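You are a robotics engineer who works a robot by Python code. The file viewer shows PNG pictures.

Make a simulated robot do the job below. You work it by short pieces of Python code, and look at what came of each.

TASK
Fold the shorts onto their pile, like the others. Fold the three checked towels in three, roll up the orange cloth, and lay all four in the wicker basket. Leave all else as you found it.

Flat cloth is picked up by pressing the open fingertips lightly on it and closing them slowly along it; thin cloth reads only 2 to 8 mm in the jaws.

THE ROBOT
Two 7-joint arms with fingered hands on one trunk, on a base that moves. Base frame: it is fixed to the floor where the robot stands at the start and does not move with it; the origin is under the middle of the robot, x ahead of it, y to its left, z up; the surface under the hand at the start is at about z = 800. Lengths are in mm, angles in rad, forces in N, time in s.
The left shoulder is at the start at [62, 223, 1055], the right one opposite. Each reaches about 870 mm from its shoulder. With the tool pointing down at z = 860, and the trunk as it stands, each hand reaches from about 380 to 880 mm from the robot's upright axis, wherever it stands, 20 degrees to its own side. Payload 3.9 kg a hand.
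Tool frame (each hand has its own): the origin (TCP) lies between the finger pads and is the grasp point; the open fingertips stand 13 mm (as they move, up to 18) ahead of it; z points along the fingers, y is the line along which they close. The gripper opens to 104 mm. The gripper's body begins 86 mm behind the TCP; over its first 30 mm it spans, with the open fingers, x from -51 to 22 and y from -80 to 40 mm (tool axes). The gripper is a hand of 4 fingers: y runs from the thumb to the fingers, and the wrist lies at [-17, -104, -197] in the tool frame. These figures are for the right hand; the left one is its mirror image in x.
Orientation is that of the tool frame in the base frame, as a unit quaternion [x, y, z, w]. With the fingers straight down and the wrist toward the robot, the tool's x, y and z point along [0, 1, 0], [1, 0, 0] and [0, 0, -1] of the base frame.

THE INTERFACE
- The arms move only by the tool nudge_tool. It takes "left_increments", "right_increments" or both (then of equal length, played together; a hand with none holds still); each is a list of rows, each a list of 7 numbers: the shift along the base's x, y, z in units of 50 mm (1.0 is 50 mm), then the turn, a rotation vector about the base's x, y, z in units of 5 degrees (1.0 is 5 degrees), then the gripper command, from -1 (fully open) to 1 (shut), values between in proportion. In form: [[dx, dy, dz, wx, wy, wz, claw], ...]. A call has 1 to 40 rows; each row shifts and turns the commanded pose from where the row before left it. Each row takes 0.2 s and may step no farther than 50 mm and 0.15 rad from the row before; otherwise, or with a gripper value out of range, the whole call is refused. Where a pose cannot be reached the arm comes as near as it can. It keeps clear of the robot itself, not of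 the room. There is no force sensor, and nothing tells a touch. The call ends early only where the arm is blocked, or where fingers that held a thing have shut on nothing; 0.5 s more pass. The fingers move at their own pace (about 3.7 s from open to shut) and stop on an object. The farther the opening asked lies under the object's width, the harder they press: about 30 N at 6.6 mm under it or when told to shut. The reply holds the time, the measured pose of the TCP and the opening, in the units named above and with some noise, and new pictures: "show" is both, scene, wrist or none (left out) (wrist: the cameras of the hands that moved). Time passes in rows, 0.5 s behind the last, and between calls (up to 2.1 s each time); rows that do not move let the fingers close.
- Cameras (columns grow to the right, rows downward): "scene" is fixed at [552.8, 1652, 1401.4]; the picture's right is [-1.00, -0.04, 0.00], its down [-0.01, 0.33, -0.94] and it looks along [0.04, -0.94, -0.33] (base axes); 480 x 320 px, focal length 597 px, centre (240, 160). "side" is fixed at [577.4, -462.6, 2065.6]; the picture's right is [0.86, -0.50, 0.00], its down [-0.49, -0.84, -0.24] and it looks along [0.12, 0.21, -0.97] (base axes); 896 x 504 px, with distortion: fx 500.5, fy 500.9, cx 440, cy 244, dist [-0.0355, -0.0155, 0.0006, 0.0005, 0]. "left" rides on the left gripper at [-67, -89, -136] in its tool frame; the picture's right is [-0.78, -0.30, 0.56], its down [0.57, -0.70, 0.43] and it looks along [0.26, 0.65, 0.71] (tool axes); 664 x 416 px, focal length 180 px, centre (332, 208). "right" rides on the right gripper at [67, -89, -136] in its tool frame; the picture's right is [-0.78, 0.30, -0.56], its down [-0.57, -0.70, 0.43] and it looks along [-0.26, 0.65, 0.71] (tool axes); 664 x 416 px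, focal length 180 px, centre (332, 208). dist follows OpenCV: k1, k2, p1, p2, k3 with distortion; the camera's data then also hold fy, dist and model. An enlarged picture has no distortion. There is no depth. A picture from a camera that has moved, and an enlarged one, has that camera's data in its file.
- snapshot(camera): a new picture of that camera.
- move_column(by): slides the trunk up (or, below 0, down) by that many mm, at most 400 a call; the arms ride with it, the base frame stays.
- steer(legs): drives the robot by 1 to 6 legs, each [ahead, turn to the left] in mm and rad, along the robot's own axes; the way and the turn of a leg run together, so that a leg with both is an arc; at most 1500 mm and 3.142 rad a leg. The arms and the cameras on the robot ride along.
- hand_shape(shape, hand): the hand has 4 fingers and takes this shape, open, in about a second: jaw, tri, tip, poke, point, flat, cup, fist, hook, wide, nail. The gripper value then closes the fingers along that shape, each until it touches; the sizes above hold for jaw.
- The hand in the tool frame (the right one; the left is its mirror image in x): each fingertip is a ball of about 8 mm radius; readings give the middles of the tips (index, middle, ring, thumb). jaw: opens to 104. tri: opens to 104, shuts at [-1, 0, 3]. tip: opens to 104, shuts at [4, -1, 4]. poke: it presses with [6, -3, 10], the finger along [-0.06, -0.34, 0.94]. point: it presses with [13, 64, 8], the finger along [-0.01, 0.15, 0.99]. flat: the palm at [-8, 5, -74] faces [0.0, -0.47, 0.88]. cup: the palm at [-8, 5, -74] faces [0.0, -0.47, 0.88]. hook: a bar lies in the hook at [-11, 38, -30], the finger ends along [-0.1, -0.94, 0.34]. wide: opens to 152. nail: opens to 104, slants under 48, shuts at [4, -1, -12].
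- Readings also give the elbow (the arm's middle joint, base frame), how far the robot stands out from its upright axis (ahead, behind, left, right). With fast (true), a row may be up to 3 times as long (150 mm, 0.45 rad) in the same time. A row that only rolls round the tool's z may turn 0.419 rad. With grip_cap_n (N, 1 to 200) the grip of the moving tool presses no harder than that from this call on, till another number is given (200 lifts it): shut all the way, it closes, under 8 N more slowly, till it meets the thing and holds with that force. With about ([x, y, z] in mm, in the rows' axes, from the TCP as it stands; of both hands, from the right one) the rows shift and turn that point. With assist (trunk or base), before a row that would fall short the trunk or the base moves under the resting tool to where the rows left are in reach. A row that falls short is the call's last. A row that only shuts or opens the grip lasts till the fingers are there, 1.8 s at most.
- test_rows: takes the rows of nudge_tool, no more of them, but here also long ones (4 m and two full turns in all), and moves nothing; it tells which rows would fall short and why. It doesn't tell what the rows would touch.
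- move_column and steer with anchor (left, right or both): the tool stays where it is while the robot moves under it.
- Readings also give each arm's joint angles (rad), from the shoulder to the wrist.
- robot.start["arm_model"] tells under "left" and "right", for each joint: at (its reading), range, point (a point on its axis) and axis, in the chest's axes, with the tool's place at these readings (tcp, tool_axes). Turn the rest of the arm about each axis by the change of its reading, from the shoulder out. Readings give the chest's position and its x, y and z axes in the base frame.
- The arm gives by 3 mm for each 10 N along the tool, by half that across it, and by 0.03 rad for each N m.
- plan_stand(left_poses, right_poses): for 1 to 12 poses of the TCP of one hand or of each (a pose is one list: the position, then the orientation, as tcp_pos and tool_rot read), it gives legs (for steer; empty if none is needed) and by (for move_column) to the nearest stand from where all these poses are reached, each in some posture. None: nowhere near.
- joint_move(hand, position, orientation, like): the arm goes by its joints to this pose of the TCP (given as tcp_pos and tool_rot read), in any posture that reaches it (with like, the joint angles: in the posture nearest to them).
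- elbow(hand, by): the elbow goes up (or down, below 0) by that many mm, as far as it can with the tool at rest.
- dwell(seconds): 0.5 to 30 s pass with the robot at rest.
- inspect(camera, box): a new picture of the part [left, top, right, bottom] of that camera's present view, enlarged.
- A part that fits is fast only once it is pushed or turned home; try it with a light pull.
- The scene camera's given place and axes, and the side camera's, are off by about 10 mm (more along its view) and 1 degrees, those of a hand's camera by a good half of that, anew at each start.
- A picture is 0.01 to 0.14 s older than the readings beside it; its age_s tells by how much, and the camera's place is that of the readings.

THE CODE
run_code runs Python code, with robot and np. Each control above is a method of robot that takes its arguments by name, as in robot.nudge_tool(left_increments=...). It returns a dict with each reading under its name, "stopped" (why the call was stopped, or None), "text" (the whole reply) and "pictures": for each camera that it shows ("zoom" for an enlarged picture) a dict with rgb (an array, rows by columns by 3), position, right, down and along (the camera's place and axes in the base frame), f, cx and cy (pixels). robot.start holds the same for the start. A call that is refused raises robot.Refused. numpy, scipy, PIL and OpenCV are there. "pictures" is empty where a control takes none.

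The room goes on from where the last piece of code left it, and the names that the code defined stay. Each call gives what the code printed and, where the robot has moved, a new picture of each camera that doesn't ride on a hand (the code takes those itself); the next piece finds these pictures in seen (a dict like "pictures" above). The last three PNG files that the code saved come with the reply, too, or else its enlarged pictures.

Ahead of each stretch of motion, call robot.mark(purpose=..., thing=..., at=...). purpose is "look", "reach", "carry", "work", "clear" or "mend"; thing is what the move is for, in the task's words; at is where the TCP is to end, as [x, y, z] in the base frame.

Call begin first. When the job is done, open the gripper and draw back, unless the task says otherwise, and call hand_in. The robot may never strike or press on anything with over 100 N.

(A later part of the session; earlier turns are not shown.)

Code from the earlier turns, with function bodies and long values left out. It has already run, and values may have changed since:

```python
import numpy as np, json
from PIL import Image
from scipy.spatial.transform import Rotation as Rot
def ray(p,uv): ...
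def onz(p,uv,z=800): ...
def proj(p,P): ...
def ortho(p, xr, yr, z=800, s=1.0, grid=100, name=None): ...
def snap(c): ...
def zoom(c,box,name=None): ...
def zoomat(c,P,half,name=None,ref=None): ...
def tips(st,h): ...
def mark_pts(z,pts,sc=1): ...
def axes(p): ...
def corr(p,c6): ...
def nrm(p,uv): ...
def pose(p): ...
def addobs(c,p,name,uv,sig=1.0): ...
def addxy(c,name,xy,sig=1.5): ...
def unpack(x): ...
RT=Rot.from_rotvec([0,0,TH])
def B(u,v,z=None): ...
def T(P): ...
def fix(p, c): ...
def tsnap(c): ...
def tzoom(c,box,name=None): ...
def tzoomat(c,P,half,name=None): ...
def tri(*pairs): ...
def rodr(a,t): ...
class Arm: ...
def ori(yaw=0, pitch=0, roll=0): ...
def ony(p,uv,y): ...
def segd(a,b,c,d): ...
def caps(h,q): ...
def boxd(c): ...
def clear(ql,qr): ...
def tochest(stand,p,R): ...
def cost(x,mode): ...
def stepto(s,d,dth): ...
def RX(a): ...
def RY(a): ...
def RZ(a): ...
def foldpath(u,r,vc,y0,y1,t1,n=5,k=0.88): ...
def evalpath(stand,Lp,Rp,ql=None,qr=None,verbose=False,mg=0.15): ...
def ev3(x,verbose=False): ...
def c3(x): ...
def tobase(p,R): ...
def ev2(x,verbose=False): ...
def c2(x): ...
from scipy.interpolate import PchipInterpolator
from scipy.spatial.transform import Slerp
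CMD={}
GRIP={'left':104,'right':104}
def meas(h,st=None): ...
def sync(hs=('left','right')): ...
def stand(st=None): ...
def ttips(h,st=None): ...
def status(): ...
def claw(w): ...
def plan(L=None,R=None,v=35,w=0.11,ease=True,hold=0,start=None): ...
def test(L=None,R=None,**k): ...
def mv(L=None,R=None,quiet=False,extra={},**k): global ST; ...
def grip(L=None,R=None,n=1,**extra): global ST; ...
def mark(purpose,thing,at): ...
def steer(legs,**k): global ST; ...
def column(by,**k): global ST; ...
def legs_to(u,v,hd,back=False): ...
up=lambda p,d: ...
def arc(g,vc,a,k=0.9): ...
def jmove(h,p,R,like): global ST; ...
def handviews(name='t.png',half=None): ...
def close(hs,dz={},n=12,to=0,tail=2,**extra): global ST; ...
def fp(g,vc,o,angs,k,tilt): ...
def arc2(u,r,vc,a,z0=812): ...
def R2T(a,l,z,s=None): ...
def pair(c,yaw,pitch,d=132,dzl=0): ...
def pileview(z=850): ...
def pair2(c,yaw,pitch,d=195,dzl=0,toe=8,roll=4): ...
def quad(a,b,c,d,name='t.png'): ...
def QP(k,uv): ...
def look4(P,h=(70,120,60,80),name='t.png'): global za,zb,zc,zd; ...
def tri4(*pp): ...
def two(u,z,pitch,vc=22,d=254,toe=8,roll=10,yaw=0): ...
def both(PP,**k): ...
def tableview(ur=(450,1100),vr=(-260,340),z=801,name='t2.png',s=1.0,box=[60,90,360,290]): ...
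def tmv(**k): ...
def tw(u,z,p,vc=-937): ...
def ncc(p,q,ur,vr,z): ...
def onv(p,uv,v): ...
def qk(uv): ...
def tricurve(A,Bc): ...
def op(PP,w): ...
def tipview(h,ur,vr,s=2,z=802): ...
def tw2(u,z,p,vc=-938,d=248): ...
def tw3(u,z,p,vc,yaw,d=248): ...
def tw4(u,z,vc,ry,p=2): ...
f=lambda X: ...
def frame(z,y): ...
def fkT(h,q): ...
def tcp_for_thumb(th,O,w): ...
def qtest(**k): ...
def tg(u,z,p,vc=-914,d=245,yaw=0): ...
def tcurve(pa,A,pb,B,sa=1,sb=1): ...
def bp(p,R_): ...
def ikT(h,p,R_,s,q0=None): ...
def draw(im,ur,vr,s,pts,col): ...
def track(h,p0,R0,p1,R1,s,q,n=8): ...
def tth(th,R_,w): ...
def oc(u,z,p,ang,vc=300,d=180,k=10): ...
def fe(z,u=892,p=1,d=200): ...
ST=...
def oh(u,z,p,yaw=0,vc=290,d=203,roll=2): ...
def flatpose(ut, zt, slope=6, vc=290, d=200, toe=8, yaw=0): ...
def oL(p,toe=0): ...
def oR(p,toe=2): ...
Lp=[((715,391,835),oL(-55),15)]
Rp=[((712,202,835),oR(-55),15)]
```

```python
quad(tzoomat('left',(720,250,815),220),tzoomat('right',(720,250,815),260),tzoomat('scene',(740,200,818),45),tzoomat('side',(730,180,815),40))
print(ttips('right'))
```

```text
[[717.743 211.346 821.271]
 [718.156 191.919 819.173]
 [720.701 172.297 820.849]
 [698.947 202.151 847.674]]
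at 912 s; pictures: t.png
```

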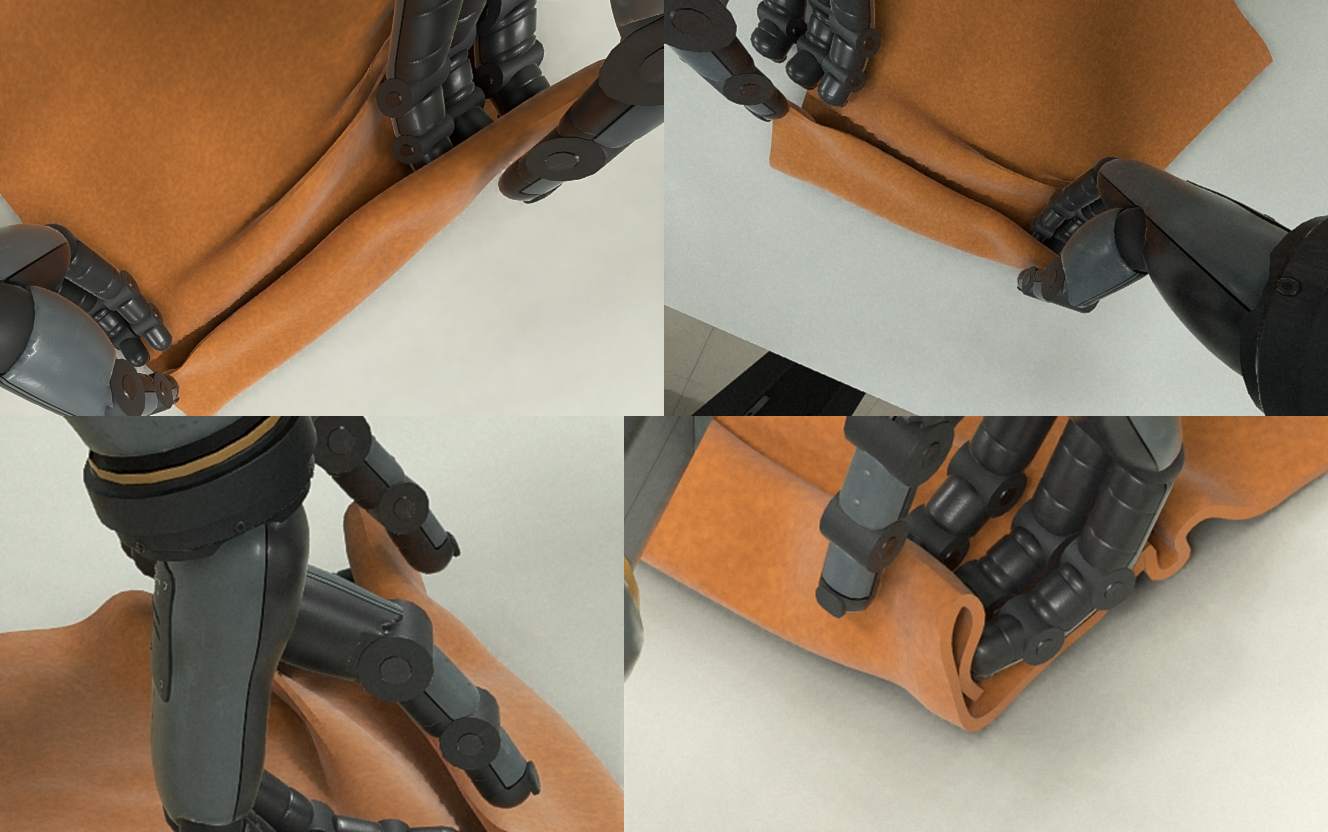

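```python
mark('mend','orange cloth',(664,202,835))
tmv(R=[((663,202,835),oR(-55),15)],v=10)
quad(tzoomat('left',(700,280,815),220),tzoomat('right',(700,280,815),260),tzoomat('scene',(700,400,818),45),tzoomat('side',(700,180,815),40))
```

```text
7 rows: every row is in reach
right fingertips at the last pose, as now bent (base frame): [[606.0, 353.0, 821.0], [610.0, 335.0, 819.0], [617.0, 316.0, 821.0], [591.0, 340.0, 847.0]]
t 913.9 stand [ 200.2  326.1   -0.3 1326.7] stopped None
left [715.2 391.  835.1] err [0.2 0.  0.1] rot err 0.5 w 15.7 q [ 0.99  0.3  -1.27  0.86  1.41 -1.41  0.72] tipz [820.5 820.2 820.8 847.4]
right [663.2 202.3 834.9] err [ 0.2  0.3 -0.1] rot err 0.4 w 14.3 q [ 0.55  0.35 -0.72  1.25  0.86 -1.7   0.65] tipz [821.1 819.  820.8 847.4]
at 914 s; pictures: scene, side, t.png
```

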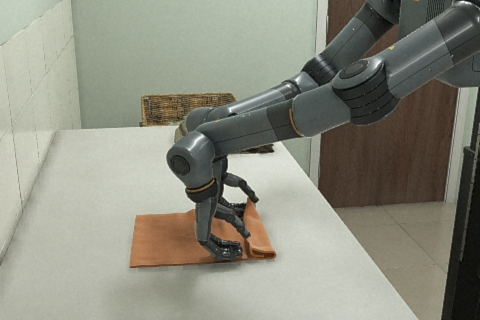

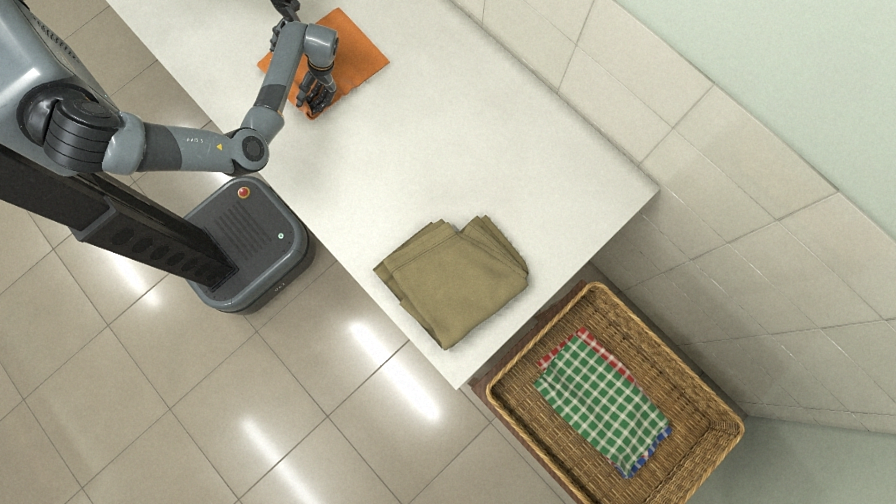

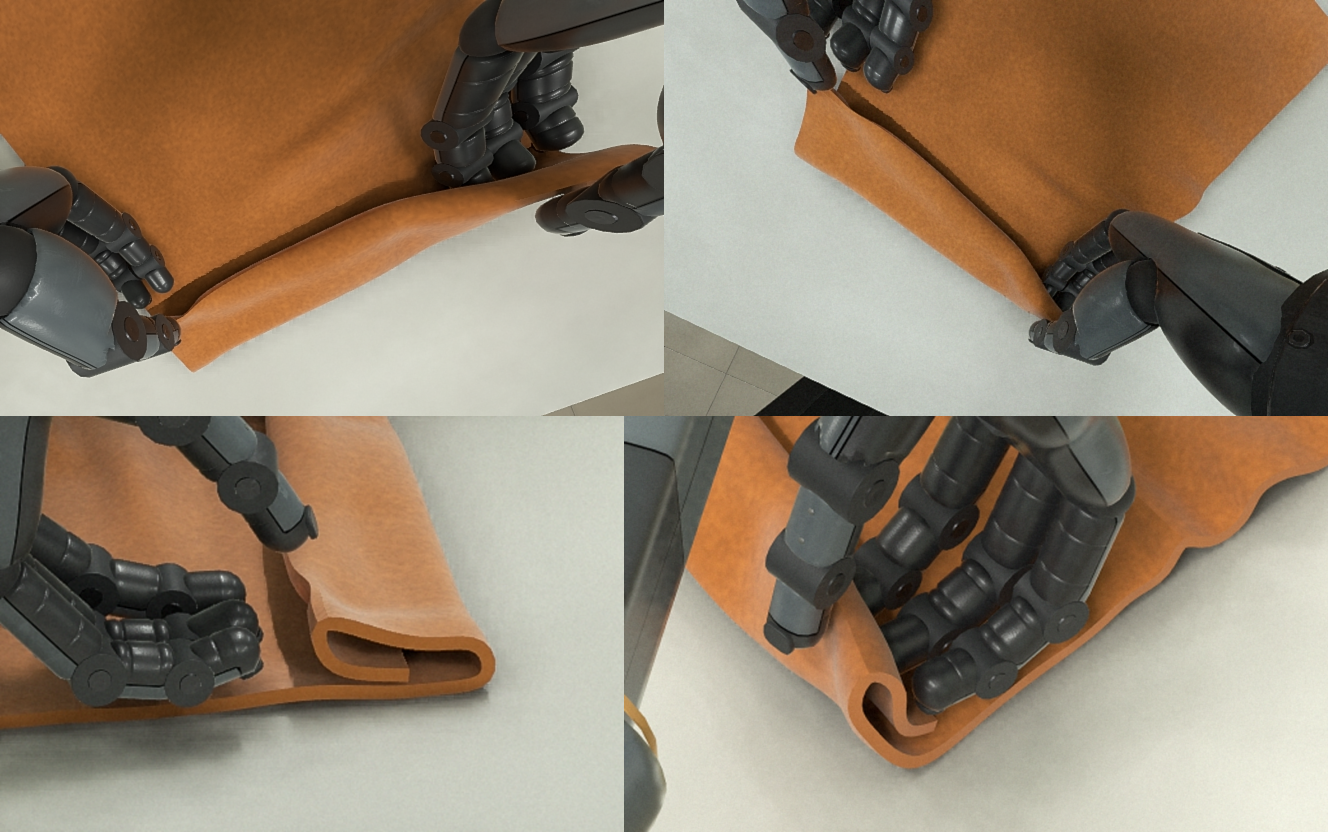

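```python
mark('work','orange cloth',(701,202,831))
tmv(L=[((712,391,838),oL(-32),15),((712,391,840),oL(-25),15)],R=[((660,202,830),oR(-30),15),((700,202,831),oR(-33),15)],v=9,w=0.08)
quad(tzoomat('left',(680,290,815),200),tzoomat('right',(680,290,815),200),tzoomat('scene',(680,400,818),40),tzoomat('side',(680,180,815),35))
```

```text
12 rows: every row is in reach
left fingertips at the last pose, as now bent (base frame): [[622.0, 533.0, 830.0], [618.0, 551.0, 830.0], [615.0, 571.0, 833.0], [593.0, 535.0, 844.0]]
right fingertips at the last pose, as now bent (base frame): [[647.0, 362.0, 820.0], [652.0, 344.0, 818.0], [658.0, 325.0, 821.0], [623.0, 348.0, 838.0]]
t 916.8 stand [ 200.   326.2   -0.3 1326.5] stopped None
left [712.1 391.4 839.8] err [ 0.1  0.4 -0.2] rot err 0.6 w 15.7 q [ 0.85  0.68 -1.4   1.61  0.83 -1.11  1.27] tipz [830.2 829.4 831.1 844.9]
right [700.8 202.2 831.2] err [0.8 0.2 0.2] rot err 0.3 w 14.3 q [ 0.43  0.46 -0.76  1.51  0.61 -1.43  0.74] tipz [820.5 818.8 821.3 837.7]
at 917 s; pictures: scene, side, t.png
```

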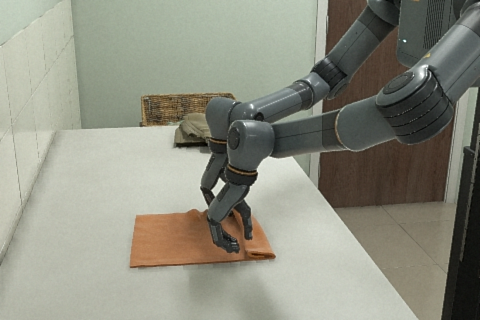

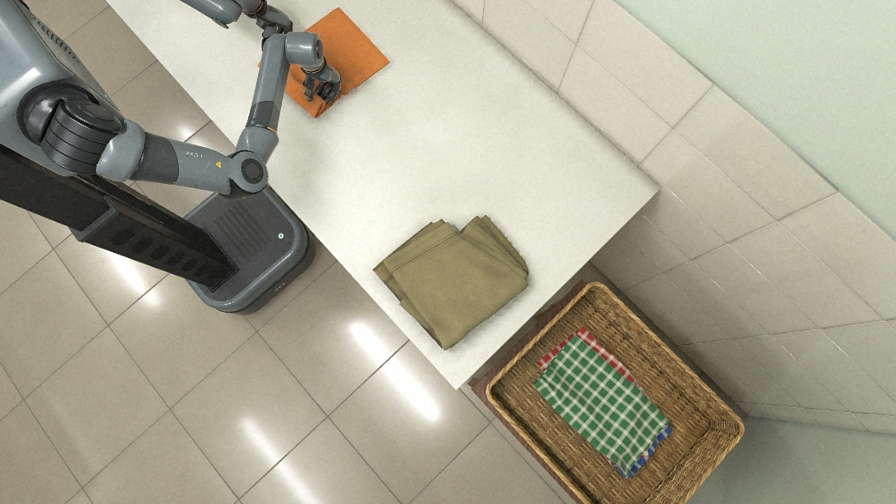

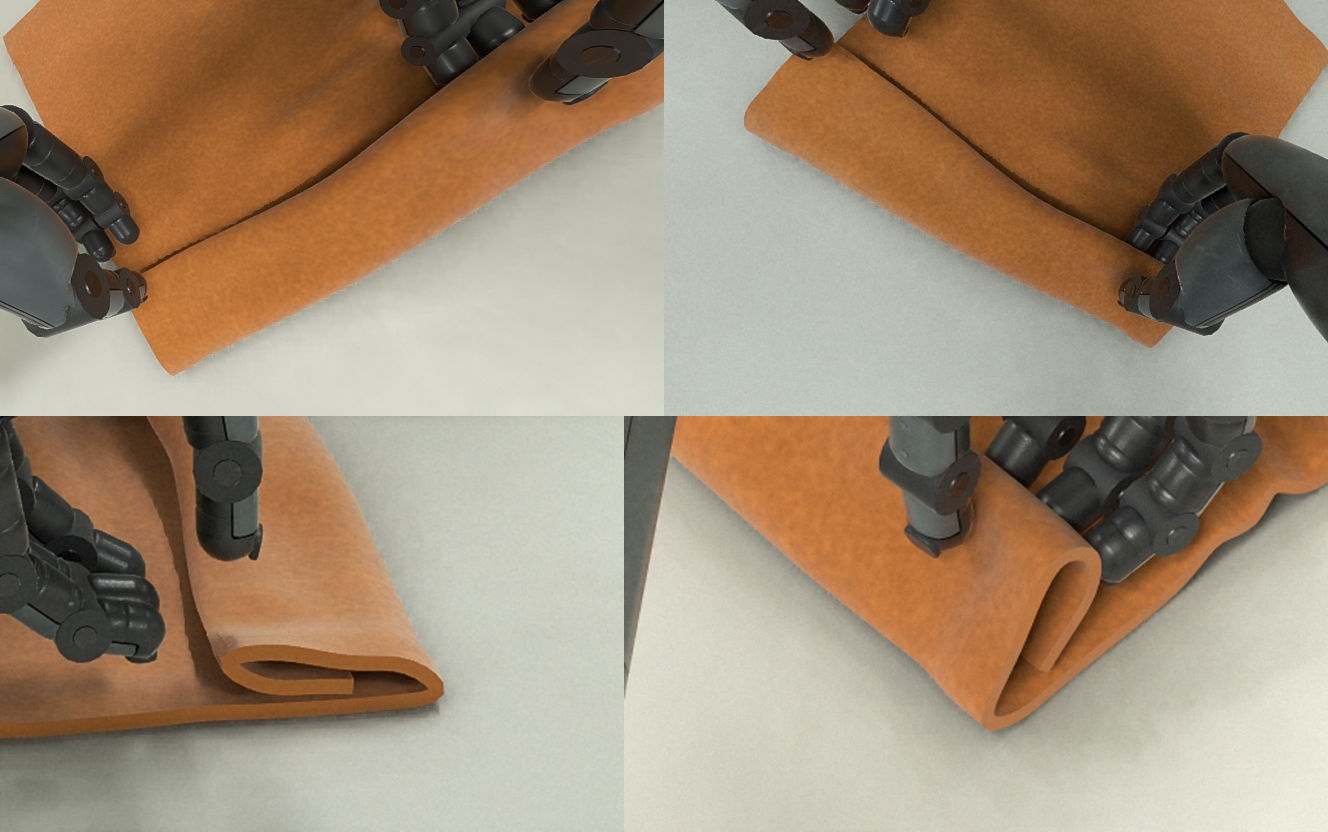

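```python
pl=tzoomat('left',(680,290,808),300); pr=tzoomat('right',(680,290,808),300); p=tsnap('side')
Image.fromarray(np.vstack([np.hstack([ortho(p_,(600,780),(140,440),806,2.2,50) for p_ in (pl,pr)]),np.hstack([ortho(p_,(600,780),(140,440),816,2.2,50) for p_ in (pl,pr)])])).save('o.png')
z_=tzoomat('scene',(675,412,812),25,'s.png')
print(onv(z_,(0,0),412),onv(z_,(480,320),412))
```

```text
[729.129 412.    855.937] [619.582 412.    767.943]
at 917 s; pictures: o.png, s.png
```

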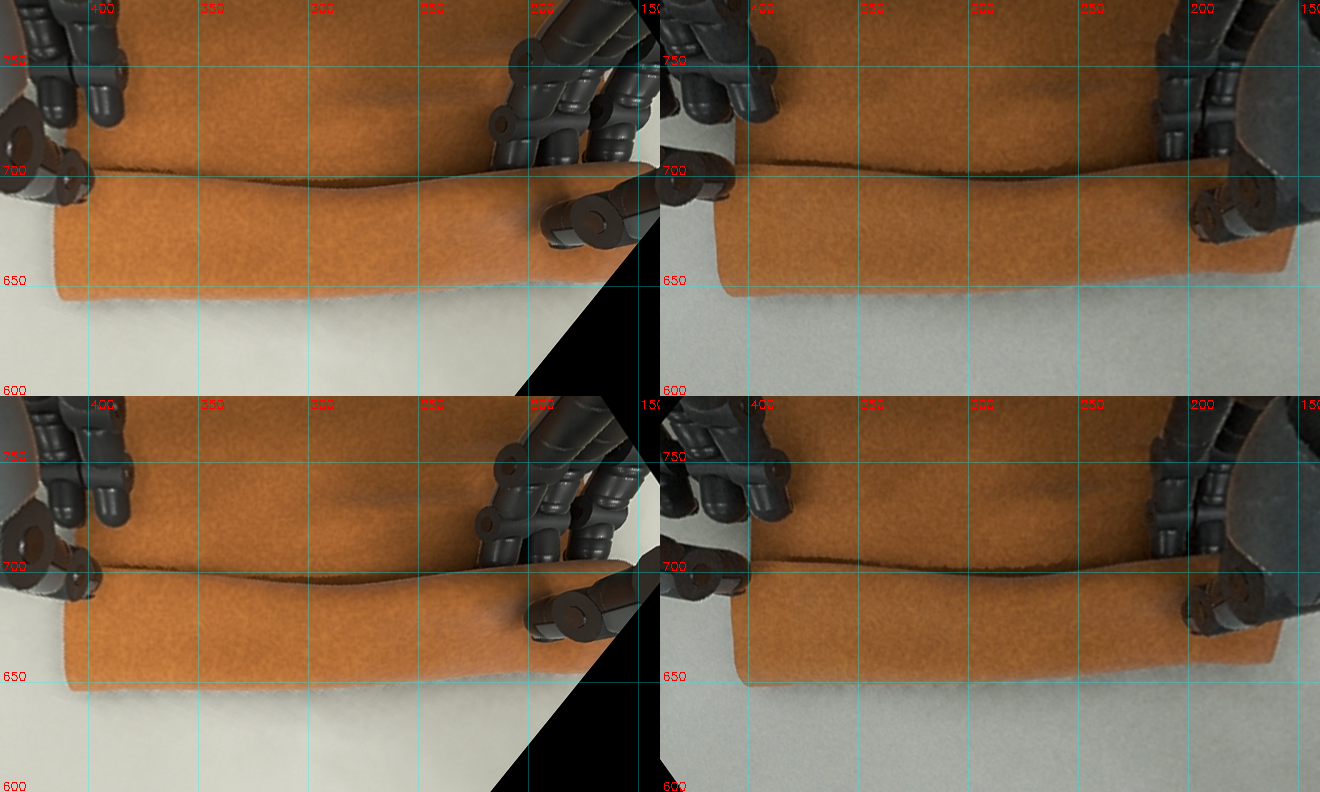

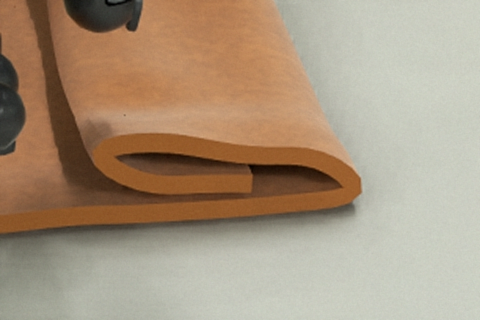

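```python
def oJ(h,p,roll=11,toe=0,yaw=0):
    sg=1 if h=='left' else -1
    return RZ(yaw)*RY(-p)*ori(-sg*toe,0,-sg*roll)
def thl(w): return np.array([0,-(w/2+9),1.9])
def fil(w): return np.array([0,w/2+8.5,3.8])
def seq(T_,quiet=False,dry=False,**extra):
    # T_: {hand:[(pos,rot,opening),...]} one entry per row
    global ST
    a={}
    for h,X in T_.items():
        p0,R0=CMD[h]; rows=[]
        for p_,R_,w in X:
            rows.append([*map(float,RT.apply(np.array(p_)-p0)/50),*map(float,np.degrees(RT.apply((R_*R0.inv()).as_rotvec()))/5),claw(w)]); p0,R0=np.array(p_,float),R_
        a[h+'_increments']=rows
    r=robot.test_rows(**a)
    if 'every row' not in r['text'] or dry: print(r['text'][:300]); return False
    ST=robot.nudge_tool(**a,**extra)
    for h,X in T_.items(): CMD[h]=(np.array(X[-1][0],float),X[-1][1]); GRIP[h]=X[-1][2]
    if ST['stopped']: print('STOPPED',ST['stopped']); sync(T_.keys())
    if not quiet: status()
    return True
def keys(h,K,anchor=fil):
    # K: [(rows,anchor point,rot,opening),...]; anchor point moves smoothly from where it is now
    P=[CMD[h][0]+CMD[h][1].apply(anchor(GRIP[h]))]+[np.array(k[1],float) for k in K]
    Rs=[CMD[h][1]]+[k[2] for k in K]; W=[GRIP[h]]+[k[3] for k in K]; t=np.concatenate([[0],np.cumsum([k[0] for k in K])])
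    tt=np.arange(1,t[-1]+1); Pp=PchipInterpolator(t,np.array(P))(tt); Rr=Slerp(t,Rot.concatenate(Rs))(tt); Ww=np.interp(tt,t,W)
    return [(Pp[i]-Rr[i].apply(anchor(Ww[i])),Rr[i],float(Ww[i])) for i in range(len(tt))]
mark('reach','orange cloth',(676,287,814))
TL=keys('left',[(7,(722,378,828),oJ('left',-22,6),52),(4,(718,365,822),oJ('left',-8,10),70),(3,(718,362,815),oJ('left',5),70)])
TR=keys('right',[(7,(722,205,821),oJ('right',-32,6),52),(4,(727,211,821),oJ('right',-14,10),70),(3,(728,212,818),oJ('right',5),70)])
for h,X in (('left',TL),('right',TR)): print(h,[np.round(x[0]+x[1].apply(thl(x[2])))[[0,2]].tolist() for x in X[1::2]])
seq({'left':TL,'right':TR})
print(ttips('left')); print(ttips('right'))
quad(tzoomat('left',(675,300,812),220),tzoomat('right',(675,280,812),220),tzoomat('scene',(678,400,818),35),tzoomat('side',(680,180,815),35))
```

```text
left [[686.0, 849.0], [675.0, 852.0], [664.0, 855.0], [651.0, 852.0], [638.0, 842.0], [631.0, 827.0], [631.0, 809.0]]
right [[679.0, 845.0], [673.0, 851.0], [667.0, 857.0], [659.0, 857.0], [648.0, 849.0], [641.0, 834.0], [641.0, 812.0]]
t 920.2 stand [ 200.2  326.2   -0.3 1325.9] stopped None
left [674.7 362.8 814.8] err [ 0.4  0.1 -0.1] rot err 0.6 w 69.4 q [ 0.5   0.72 -1.44  1.73 -0.22 -0.92  1.83] tipz [815.9 812.1 811.4 808.6]
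right [685.5 212.3 818.2] err [1.2 1.  0.3] rot err 0.3 w 71.4 q [-0.05  0.5  -0.74  1.76 -0.18 -0.76  1.05] tipz [820.2 815.7 816.5 811.8]
[[718.051 351.408 815.943]
 [718.109 372.865 812.078]
 [717.917 394.937 811.447]
 [632.29  361.998 808.601]]
[[727.317 224.032 820.194]
 [728.592 201.999 815.706]
 [728.406 179.257 816.474]
 [643.116 213.208 811.83 ]]
at 920 s; pictures: scene, side, t.png
```

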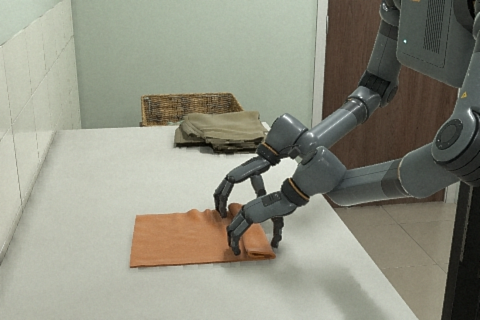

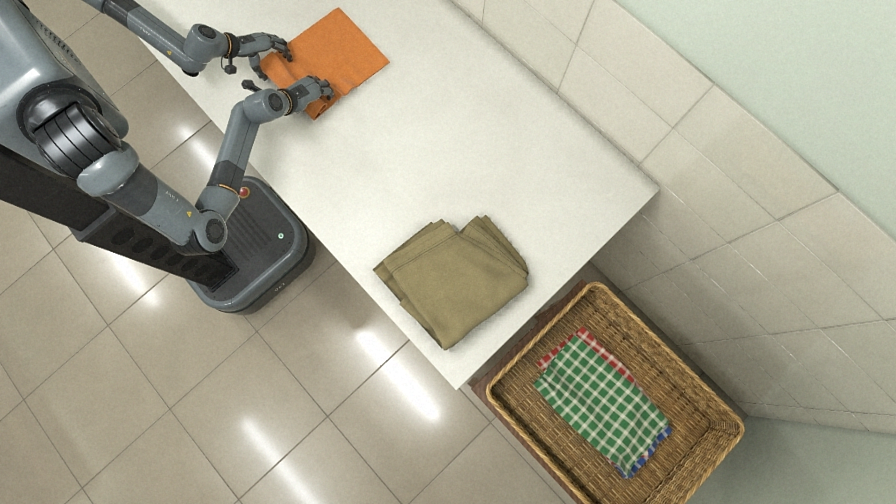

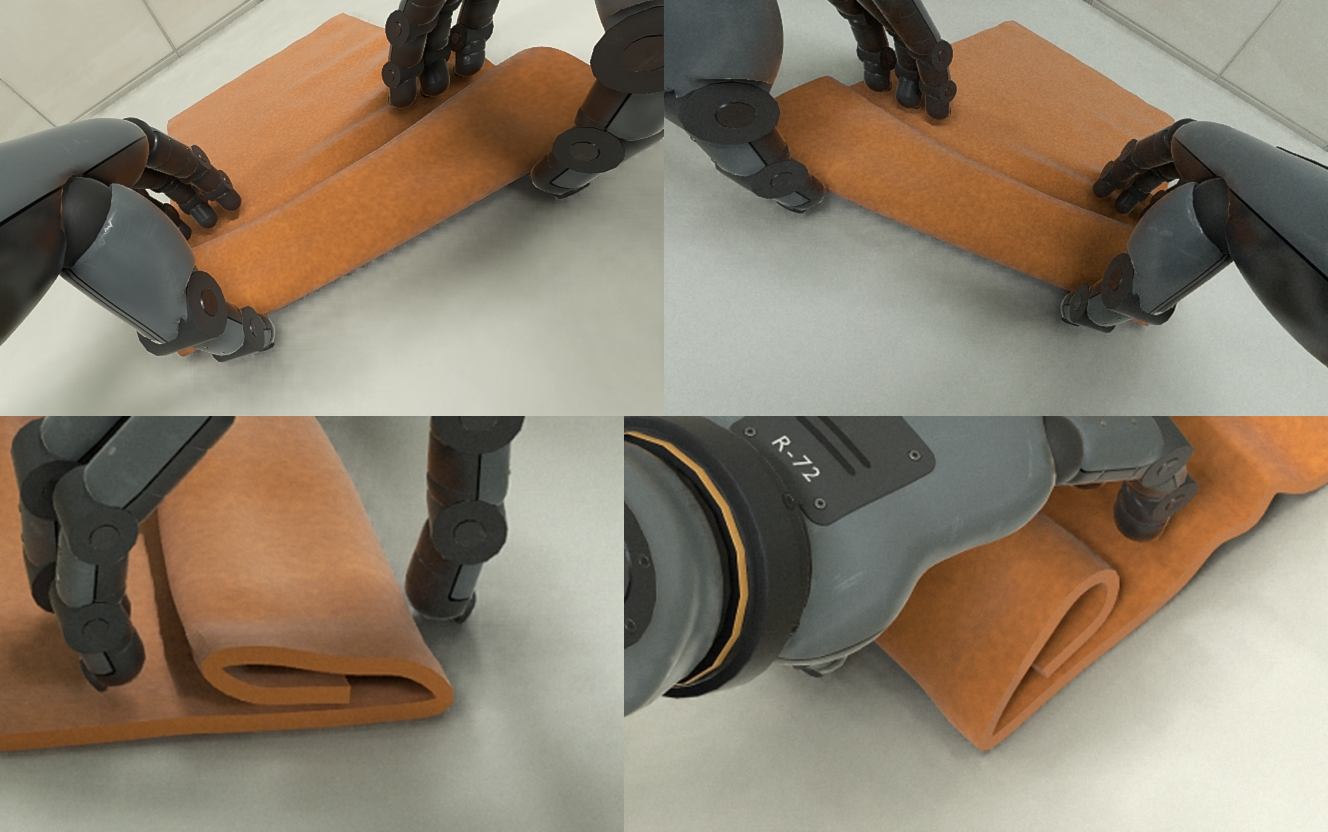

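```python
mark('work','orange cloth',(665,287,818))
TL=keys('left',[(10,(636,362,808.5),oJ('left',12),34)],anchor=thl)
TR=keys('right',[(10,(645,212,812),oJ('right',12),34)],anchor=thl)
seq({'left':TL,'right':TR})
print(ttips('left')); print(ttips('right'))
quad(tzoomat('left',(665,300,815),220),tzoomat('right',(665,280,815),220),tzoomat('scene',(670,400,818),35),tzoomat('side',(675,175,815),30))
```

```text
t 922.6 stand [ 199.9  326.2   -0.3 1327. ] stopped None
left [660.8 362.6 815.7] err [-0.2  0.2 -0. ] rot err 0.4 w 20.7 q [ 0.43  0.72 -1.45  1.72 -0.47 -0.93  1.96] tipz [816.9 814.  813.  812.1]
right [670.4 212.1 819.3] err [0.4 0.4 0.1] rot err 0.7 w 33.9 q [-0.17  0.46 -0.72  1.75 -0.42 -0.63  1.14] tipz [821.9 818.3 818.4 810.7]
[[678.062 354.246 816.948]
 [680.575 372.945 813.999]
 [677.264 392.337 813.039]
 [649.531 361.931 812.14 ]]
[[694.882 221.802 821.885]
 [696.349 202.367 818.319]
 [696.142 180.677 818.45 ]
 [645.331 212.376 810.69 ]]
at 923 s; pictures: scene, side, t.png
```

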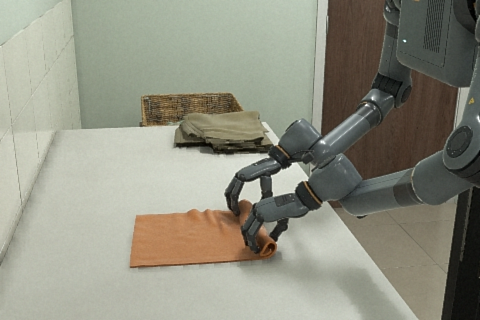

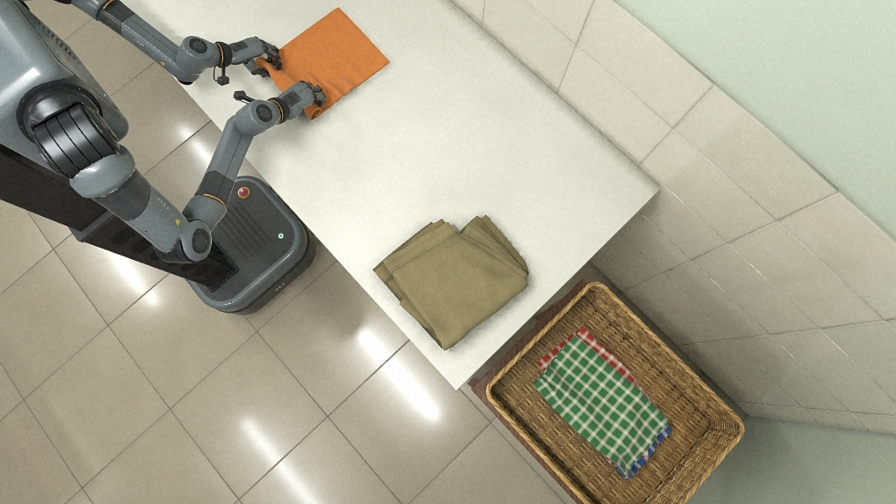

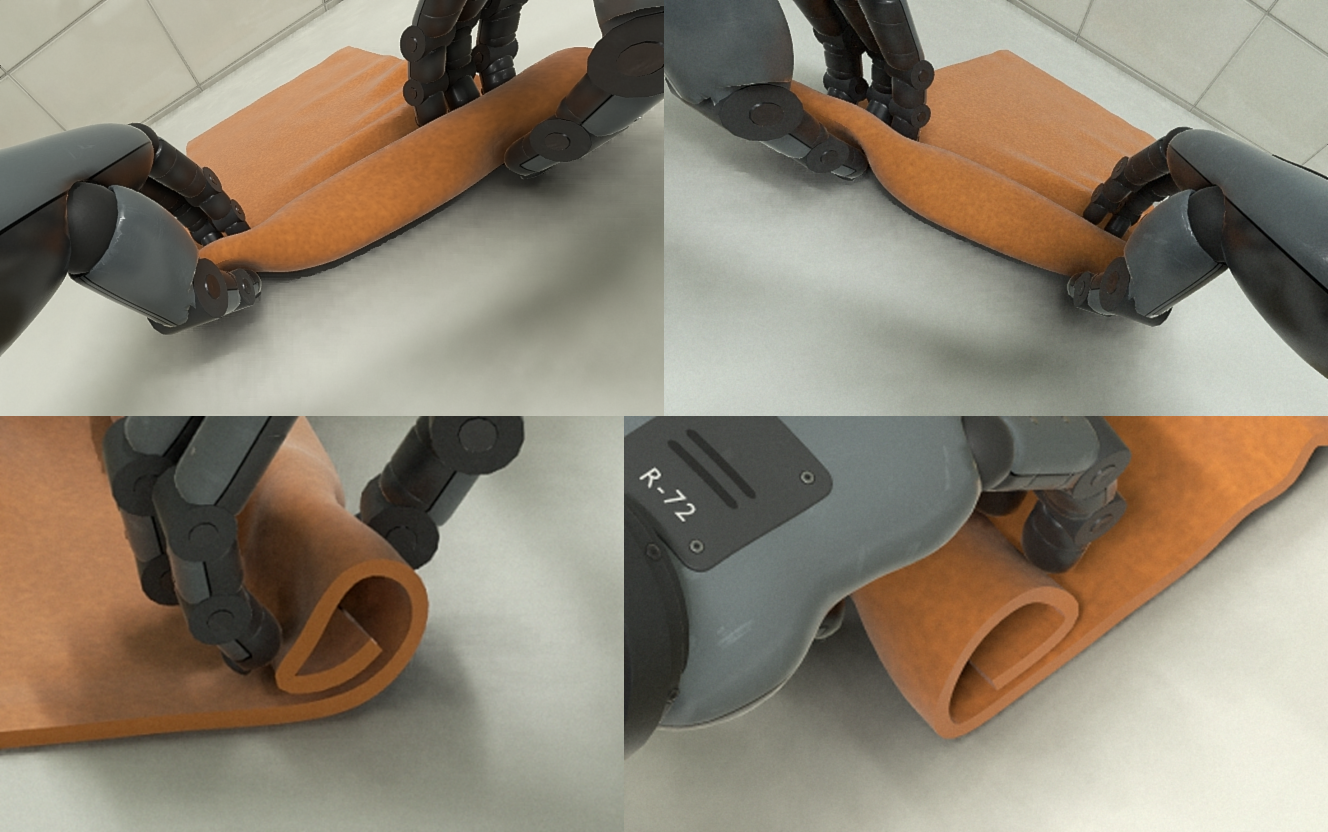

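```python
mark('work','orange cloth',(684,287,829))
GRIP['left']=22
def zero(w): return np.zeros(3)
TL=keys('left',[(4,(662,362,817),oJ('left',10),34),(9,(678,362,828),oJ('left',-35),34)],anchor=zero)
TL=[(a,b,34) for a,b,c in TL]
TR=keys('right',[(4,(671,212,820),oJ('right',8),22),(9,(688,212,831),oJ('right',-35),22)],anchor=zero)
TL=[(a,b,21) for a,b,c in TL]
seq({'left':TL,'right':TR})
print(ttips('left')); print(ttips('right'))
quad(tzoomat('left',(680,300,820),220),tzoomat('right',(680,280,820),220),tzoomat('scene',(680,400,820),35),tzoomat('side',(685,175,818),30))
```

```text
t 926.3 stand [ 199.4  326.2   -0.3 1326.5] stopped None
left [678.4 362.3 828.2] err [0.4 0.3 0.2] rot err 0.4 w 21.0 q [ 0.84  0.66 -1.38  1.58  1.04 -1.06  1.27] tipz [815.5 813.3 812.1 837.8]
right [688.2 212.6 830.8] err [ 0.2  0.6 -0.2] rot err 0.1 w 10.9 q [ 0.37  0.46 -0.7   1.55  0.68 -1.41  0.8 ] tipz [821.3 818.4 820.4 836. ]
[[692.109 353.835 815.502]
 [688.922 371.465 813.324]
 [689.346 392.712 812.098]
 [660.722 362.011 837.827]]
[[697.1   221.871 821.261]
 [695.089 202.59  818.368]
 [690.401 182.929 820.368]
 [675.804 213.735 835.993]]
at 926 s; pictures: scene, side, t.png
```

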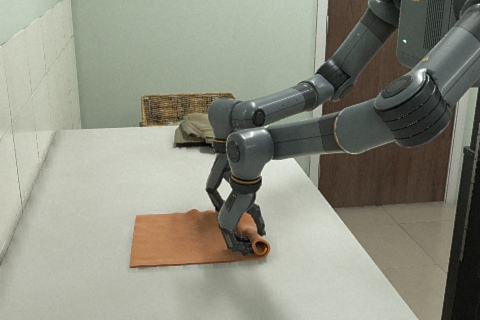

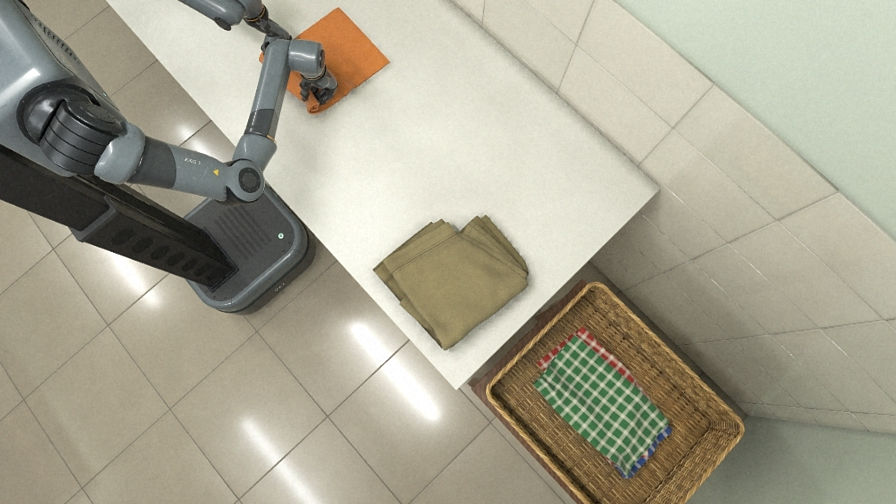

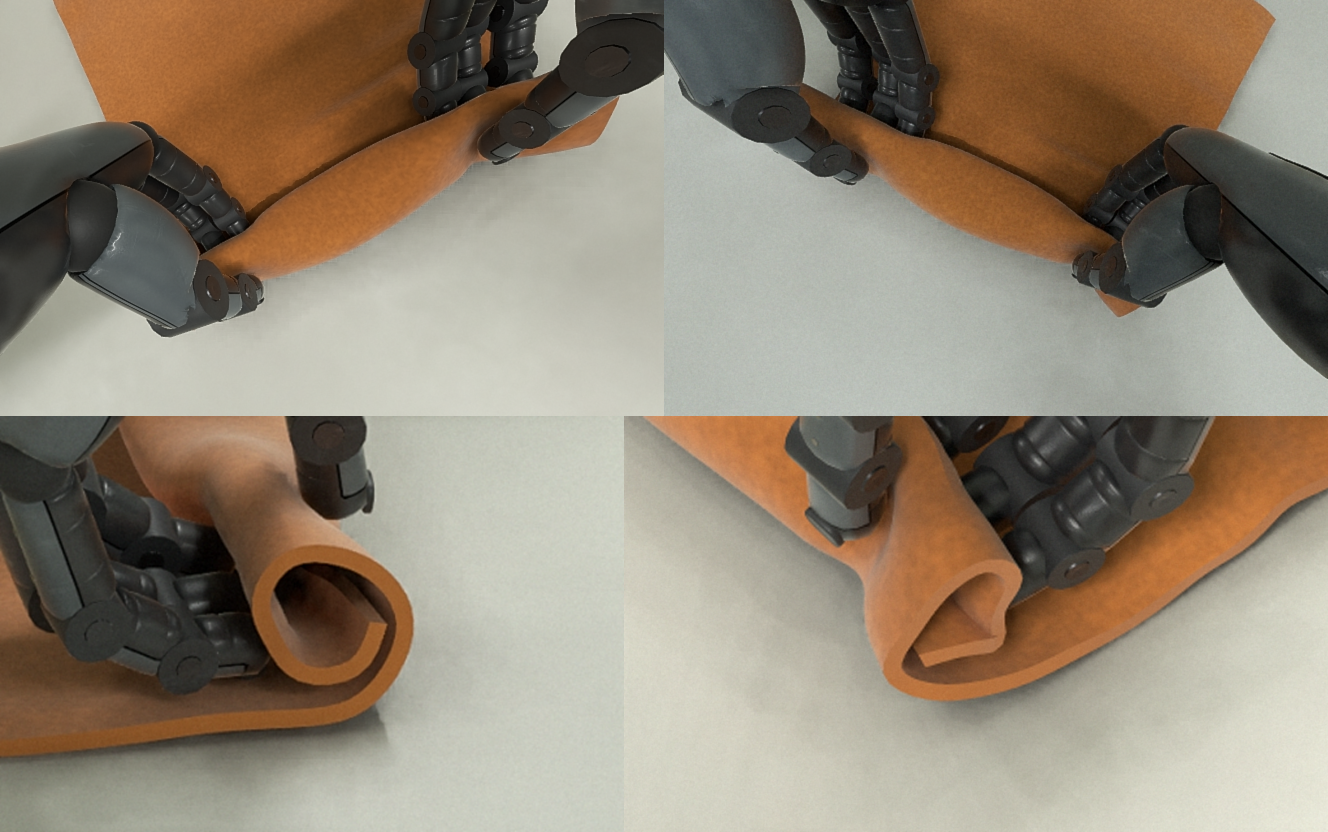

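```python
mark('work','orange cloth',(738,287,833))
GRIP['left']=21; GRIP['right']=11
TL=keys('left',[(3,(664,362,839),oJ('left',-28),30),(4,(685,362,841),oJ('left',-19),42),(4,(708,362,838),oJ('left',-12),46)],anchor=thl)
TR=keys('right',[(3,(674,212,840),oJ('right',-28),27),(4,(691,212,844),oJ('right',-19),42),(4,(713,212,841),oJ('right',-12),46)],anchor=thl)
for h,X in (('left',TL),('right',TR)): print(h,[np.round(x[0]+x[1].apply(fil(x[2])))[[0,2]].tolist() for x in X])
seq({'left':TL,'right':TR})
quad(tzoomat('left',(700,300,820),220),tzoomat('right',(700,280,820),220),tzoomat('scene',(700,400,820),35),tzoomat('side',(700,175,818),30))
```

```text
left [[695.0, 814.0], [700.0, 814.0], [705.0, 815.0], [712.0, 816.0], [721.0, 817.0], [731.0, 819.0], [741.0, 820.0], [748.0, 821.0], [755.0, 822.0], [762.0, 823.0], [770.0, 823.0]]
right [[702.0, 819.0], [707.0, 818.0], [712.0, 817.0], [718.0, 818.0], [727.0, 820.0], [737.0, 822.0], [747.0, 823.0], [753.0, 824.0], [760.0, 825.0], [767.0, 826.0], [775.0, 826.0]]
t 929.0 stand [ 200.1  326.1   -0.3 1326.5] stopped None
left [739.9 362.8 833. ] err [ 0.2  0.4 -0.2] rot err 0.5 w 45.4 q [ 0.78  0.68 -1.42  1.6   0.51 -0.89  1.5 ] tipz [824.9 820.4 818.8 836.8]
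right [745.3 211.7 836. ] err [ 0.6  0.  -0.2] rot err 0.3 w 44.8 q [ 0.3   0.5  -0.74  1.61  0.37 -1.07  0.87] tipz [828.  823.4 823.1 839.6]
at 929 s; pictures: scene, side, t.png
```

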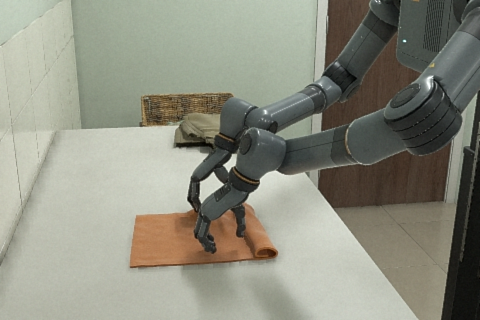

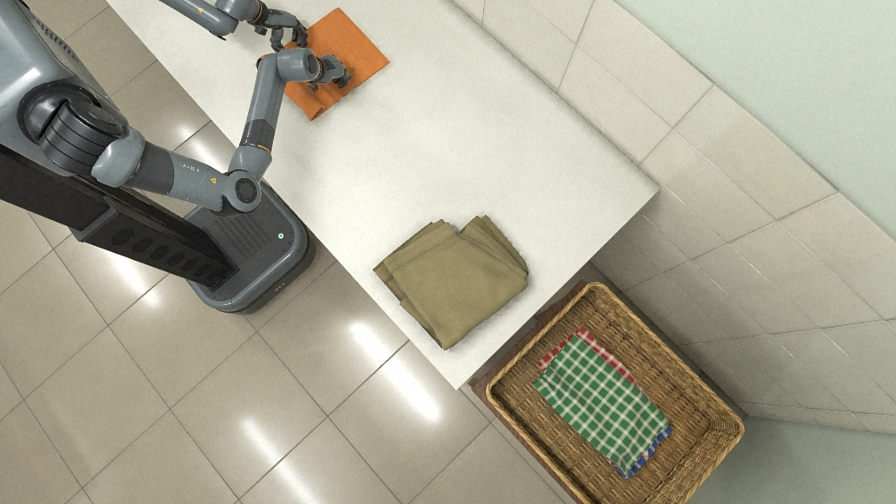

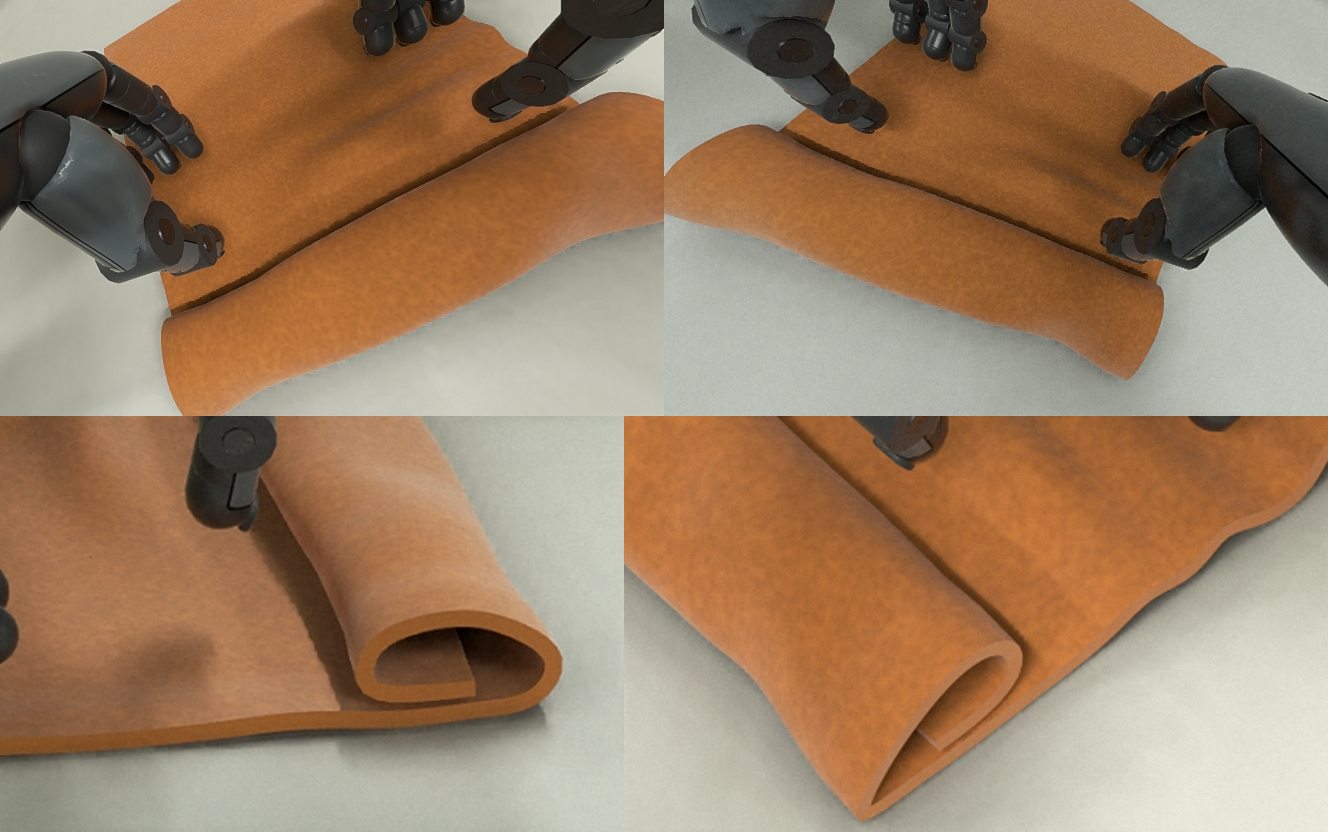

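```python
mark('reach','orange cloth',(600,287,850))
tmv(L=[((700,368,868),oJ('left',0,8,3)),((610,378,866),oJ('left',16,3,8))],R=[((702,206,870),oJ('right',0,8,3)),((612,196,868),oJ('right',16,3,8))],v=35)
for h in ('left','right'):
    ST=robot.hand_shape(shape='flat',hand=h)
print(ST['text'][:900])
look4((640,290,880),(330,330,110,110))
```

```text
7 rows: every row is in reach
left fingertips at the last pose, as now bent (base frame): [[543.0, 496.0, 871.0], [542.0, 517.0, 871.0], [540.0, 538.0, 873.0], [482.0, 501.0, 855.0]]
right fingertips at the last pose, as now bent (base frame): [[579.0, 346.0, 872.0], [586.0, 327.0, 872.0], [593.0, 307.0, 875.0], [527.0, 316.0, 857.0]]
t 930.9 stand [ 200.5  326.    -0.3 1327.4] stopped None
left [610.2 378.8 866. ] err [0.2 0.8 0. ] rot err 0.3 w 45.4 q [ 0.46  0.86 -1.58  2.   -0.53 -1.16  1.82] tipz [870.4 870.2 872.3 854.5]
right [612.5 196.5 868.4] err [0.5 0.5 0.4] rot err 0.4 w 45.1 q [-0.32  0.64 -0.77  2.02 -0.61 -0.72  1.12] tipz [873.2 872.4 875.6 856.7]
time: 932.7
left_tcp_pos: [511.4, 503.8, 866.1]
left_tool_rot: [0.673, 0.727, 0.095, 0.096]
left_width: 0.0
left_shape: flat
left_fingertips: [[-15.9, 92.4, -20.3], [10.7, 105.2, -19.1], [39.0, 96.9, -23.7], [-41.9, 56.1, -47.4]]
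left_joint angles: [0.464, 0.857, -1.58, 1.993, -0.531, -1.161, 1.819]
left_elbow: [226.0, 807.9, 1143.9]
right_tcp_pos: [554.3, 326.7, 868.4]
right_tool_rot: [0.561, 0.817, 0.115, 0.075]
right_width: 96.0
right_shape: flat
right_fingertips: [[16.3, 89.9, -19.0], [-11.4, 103.2, -16.2], [-37.5, 92.8, -19.1], [44.9, 52.7, -45.7]]
right_joint angles: [-0.316, 0.641, -0.773, 2.023, -0.607, -0.716, 1.122]
right_elbow: [201.0, -7.1, 1091.0]
trunk travel left (down, up): [-779.0, 161.0]
robot x, y, heading: [123.7, 365.2, 0.22]
stands out: [520.0, 240.0, 480.0, 450.0]
chest position: [123.1, 362.3, 1327.1]
chest axes: [[0.9767, 0.2147, -0.0001], [-0.2147, 0.9767, 0.0],
at 933 s; pictures: scene, side, t.png
```

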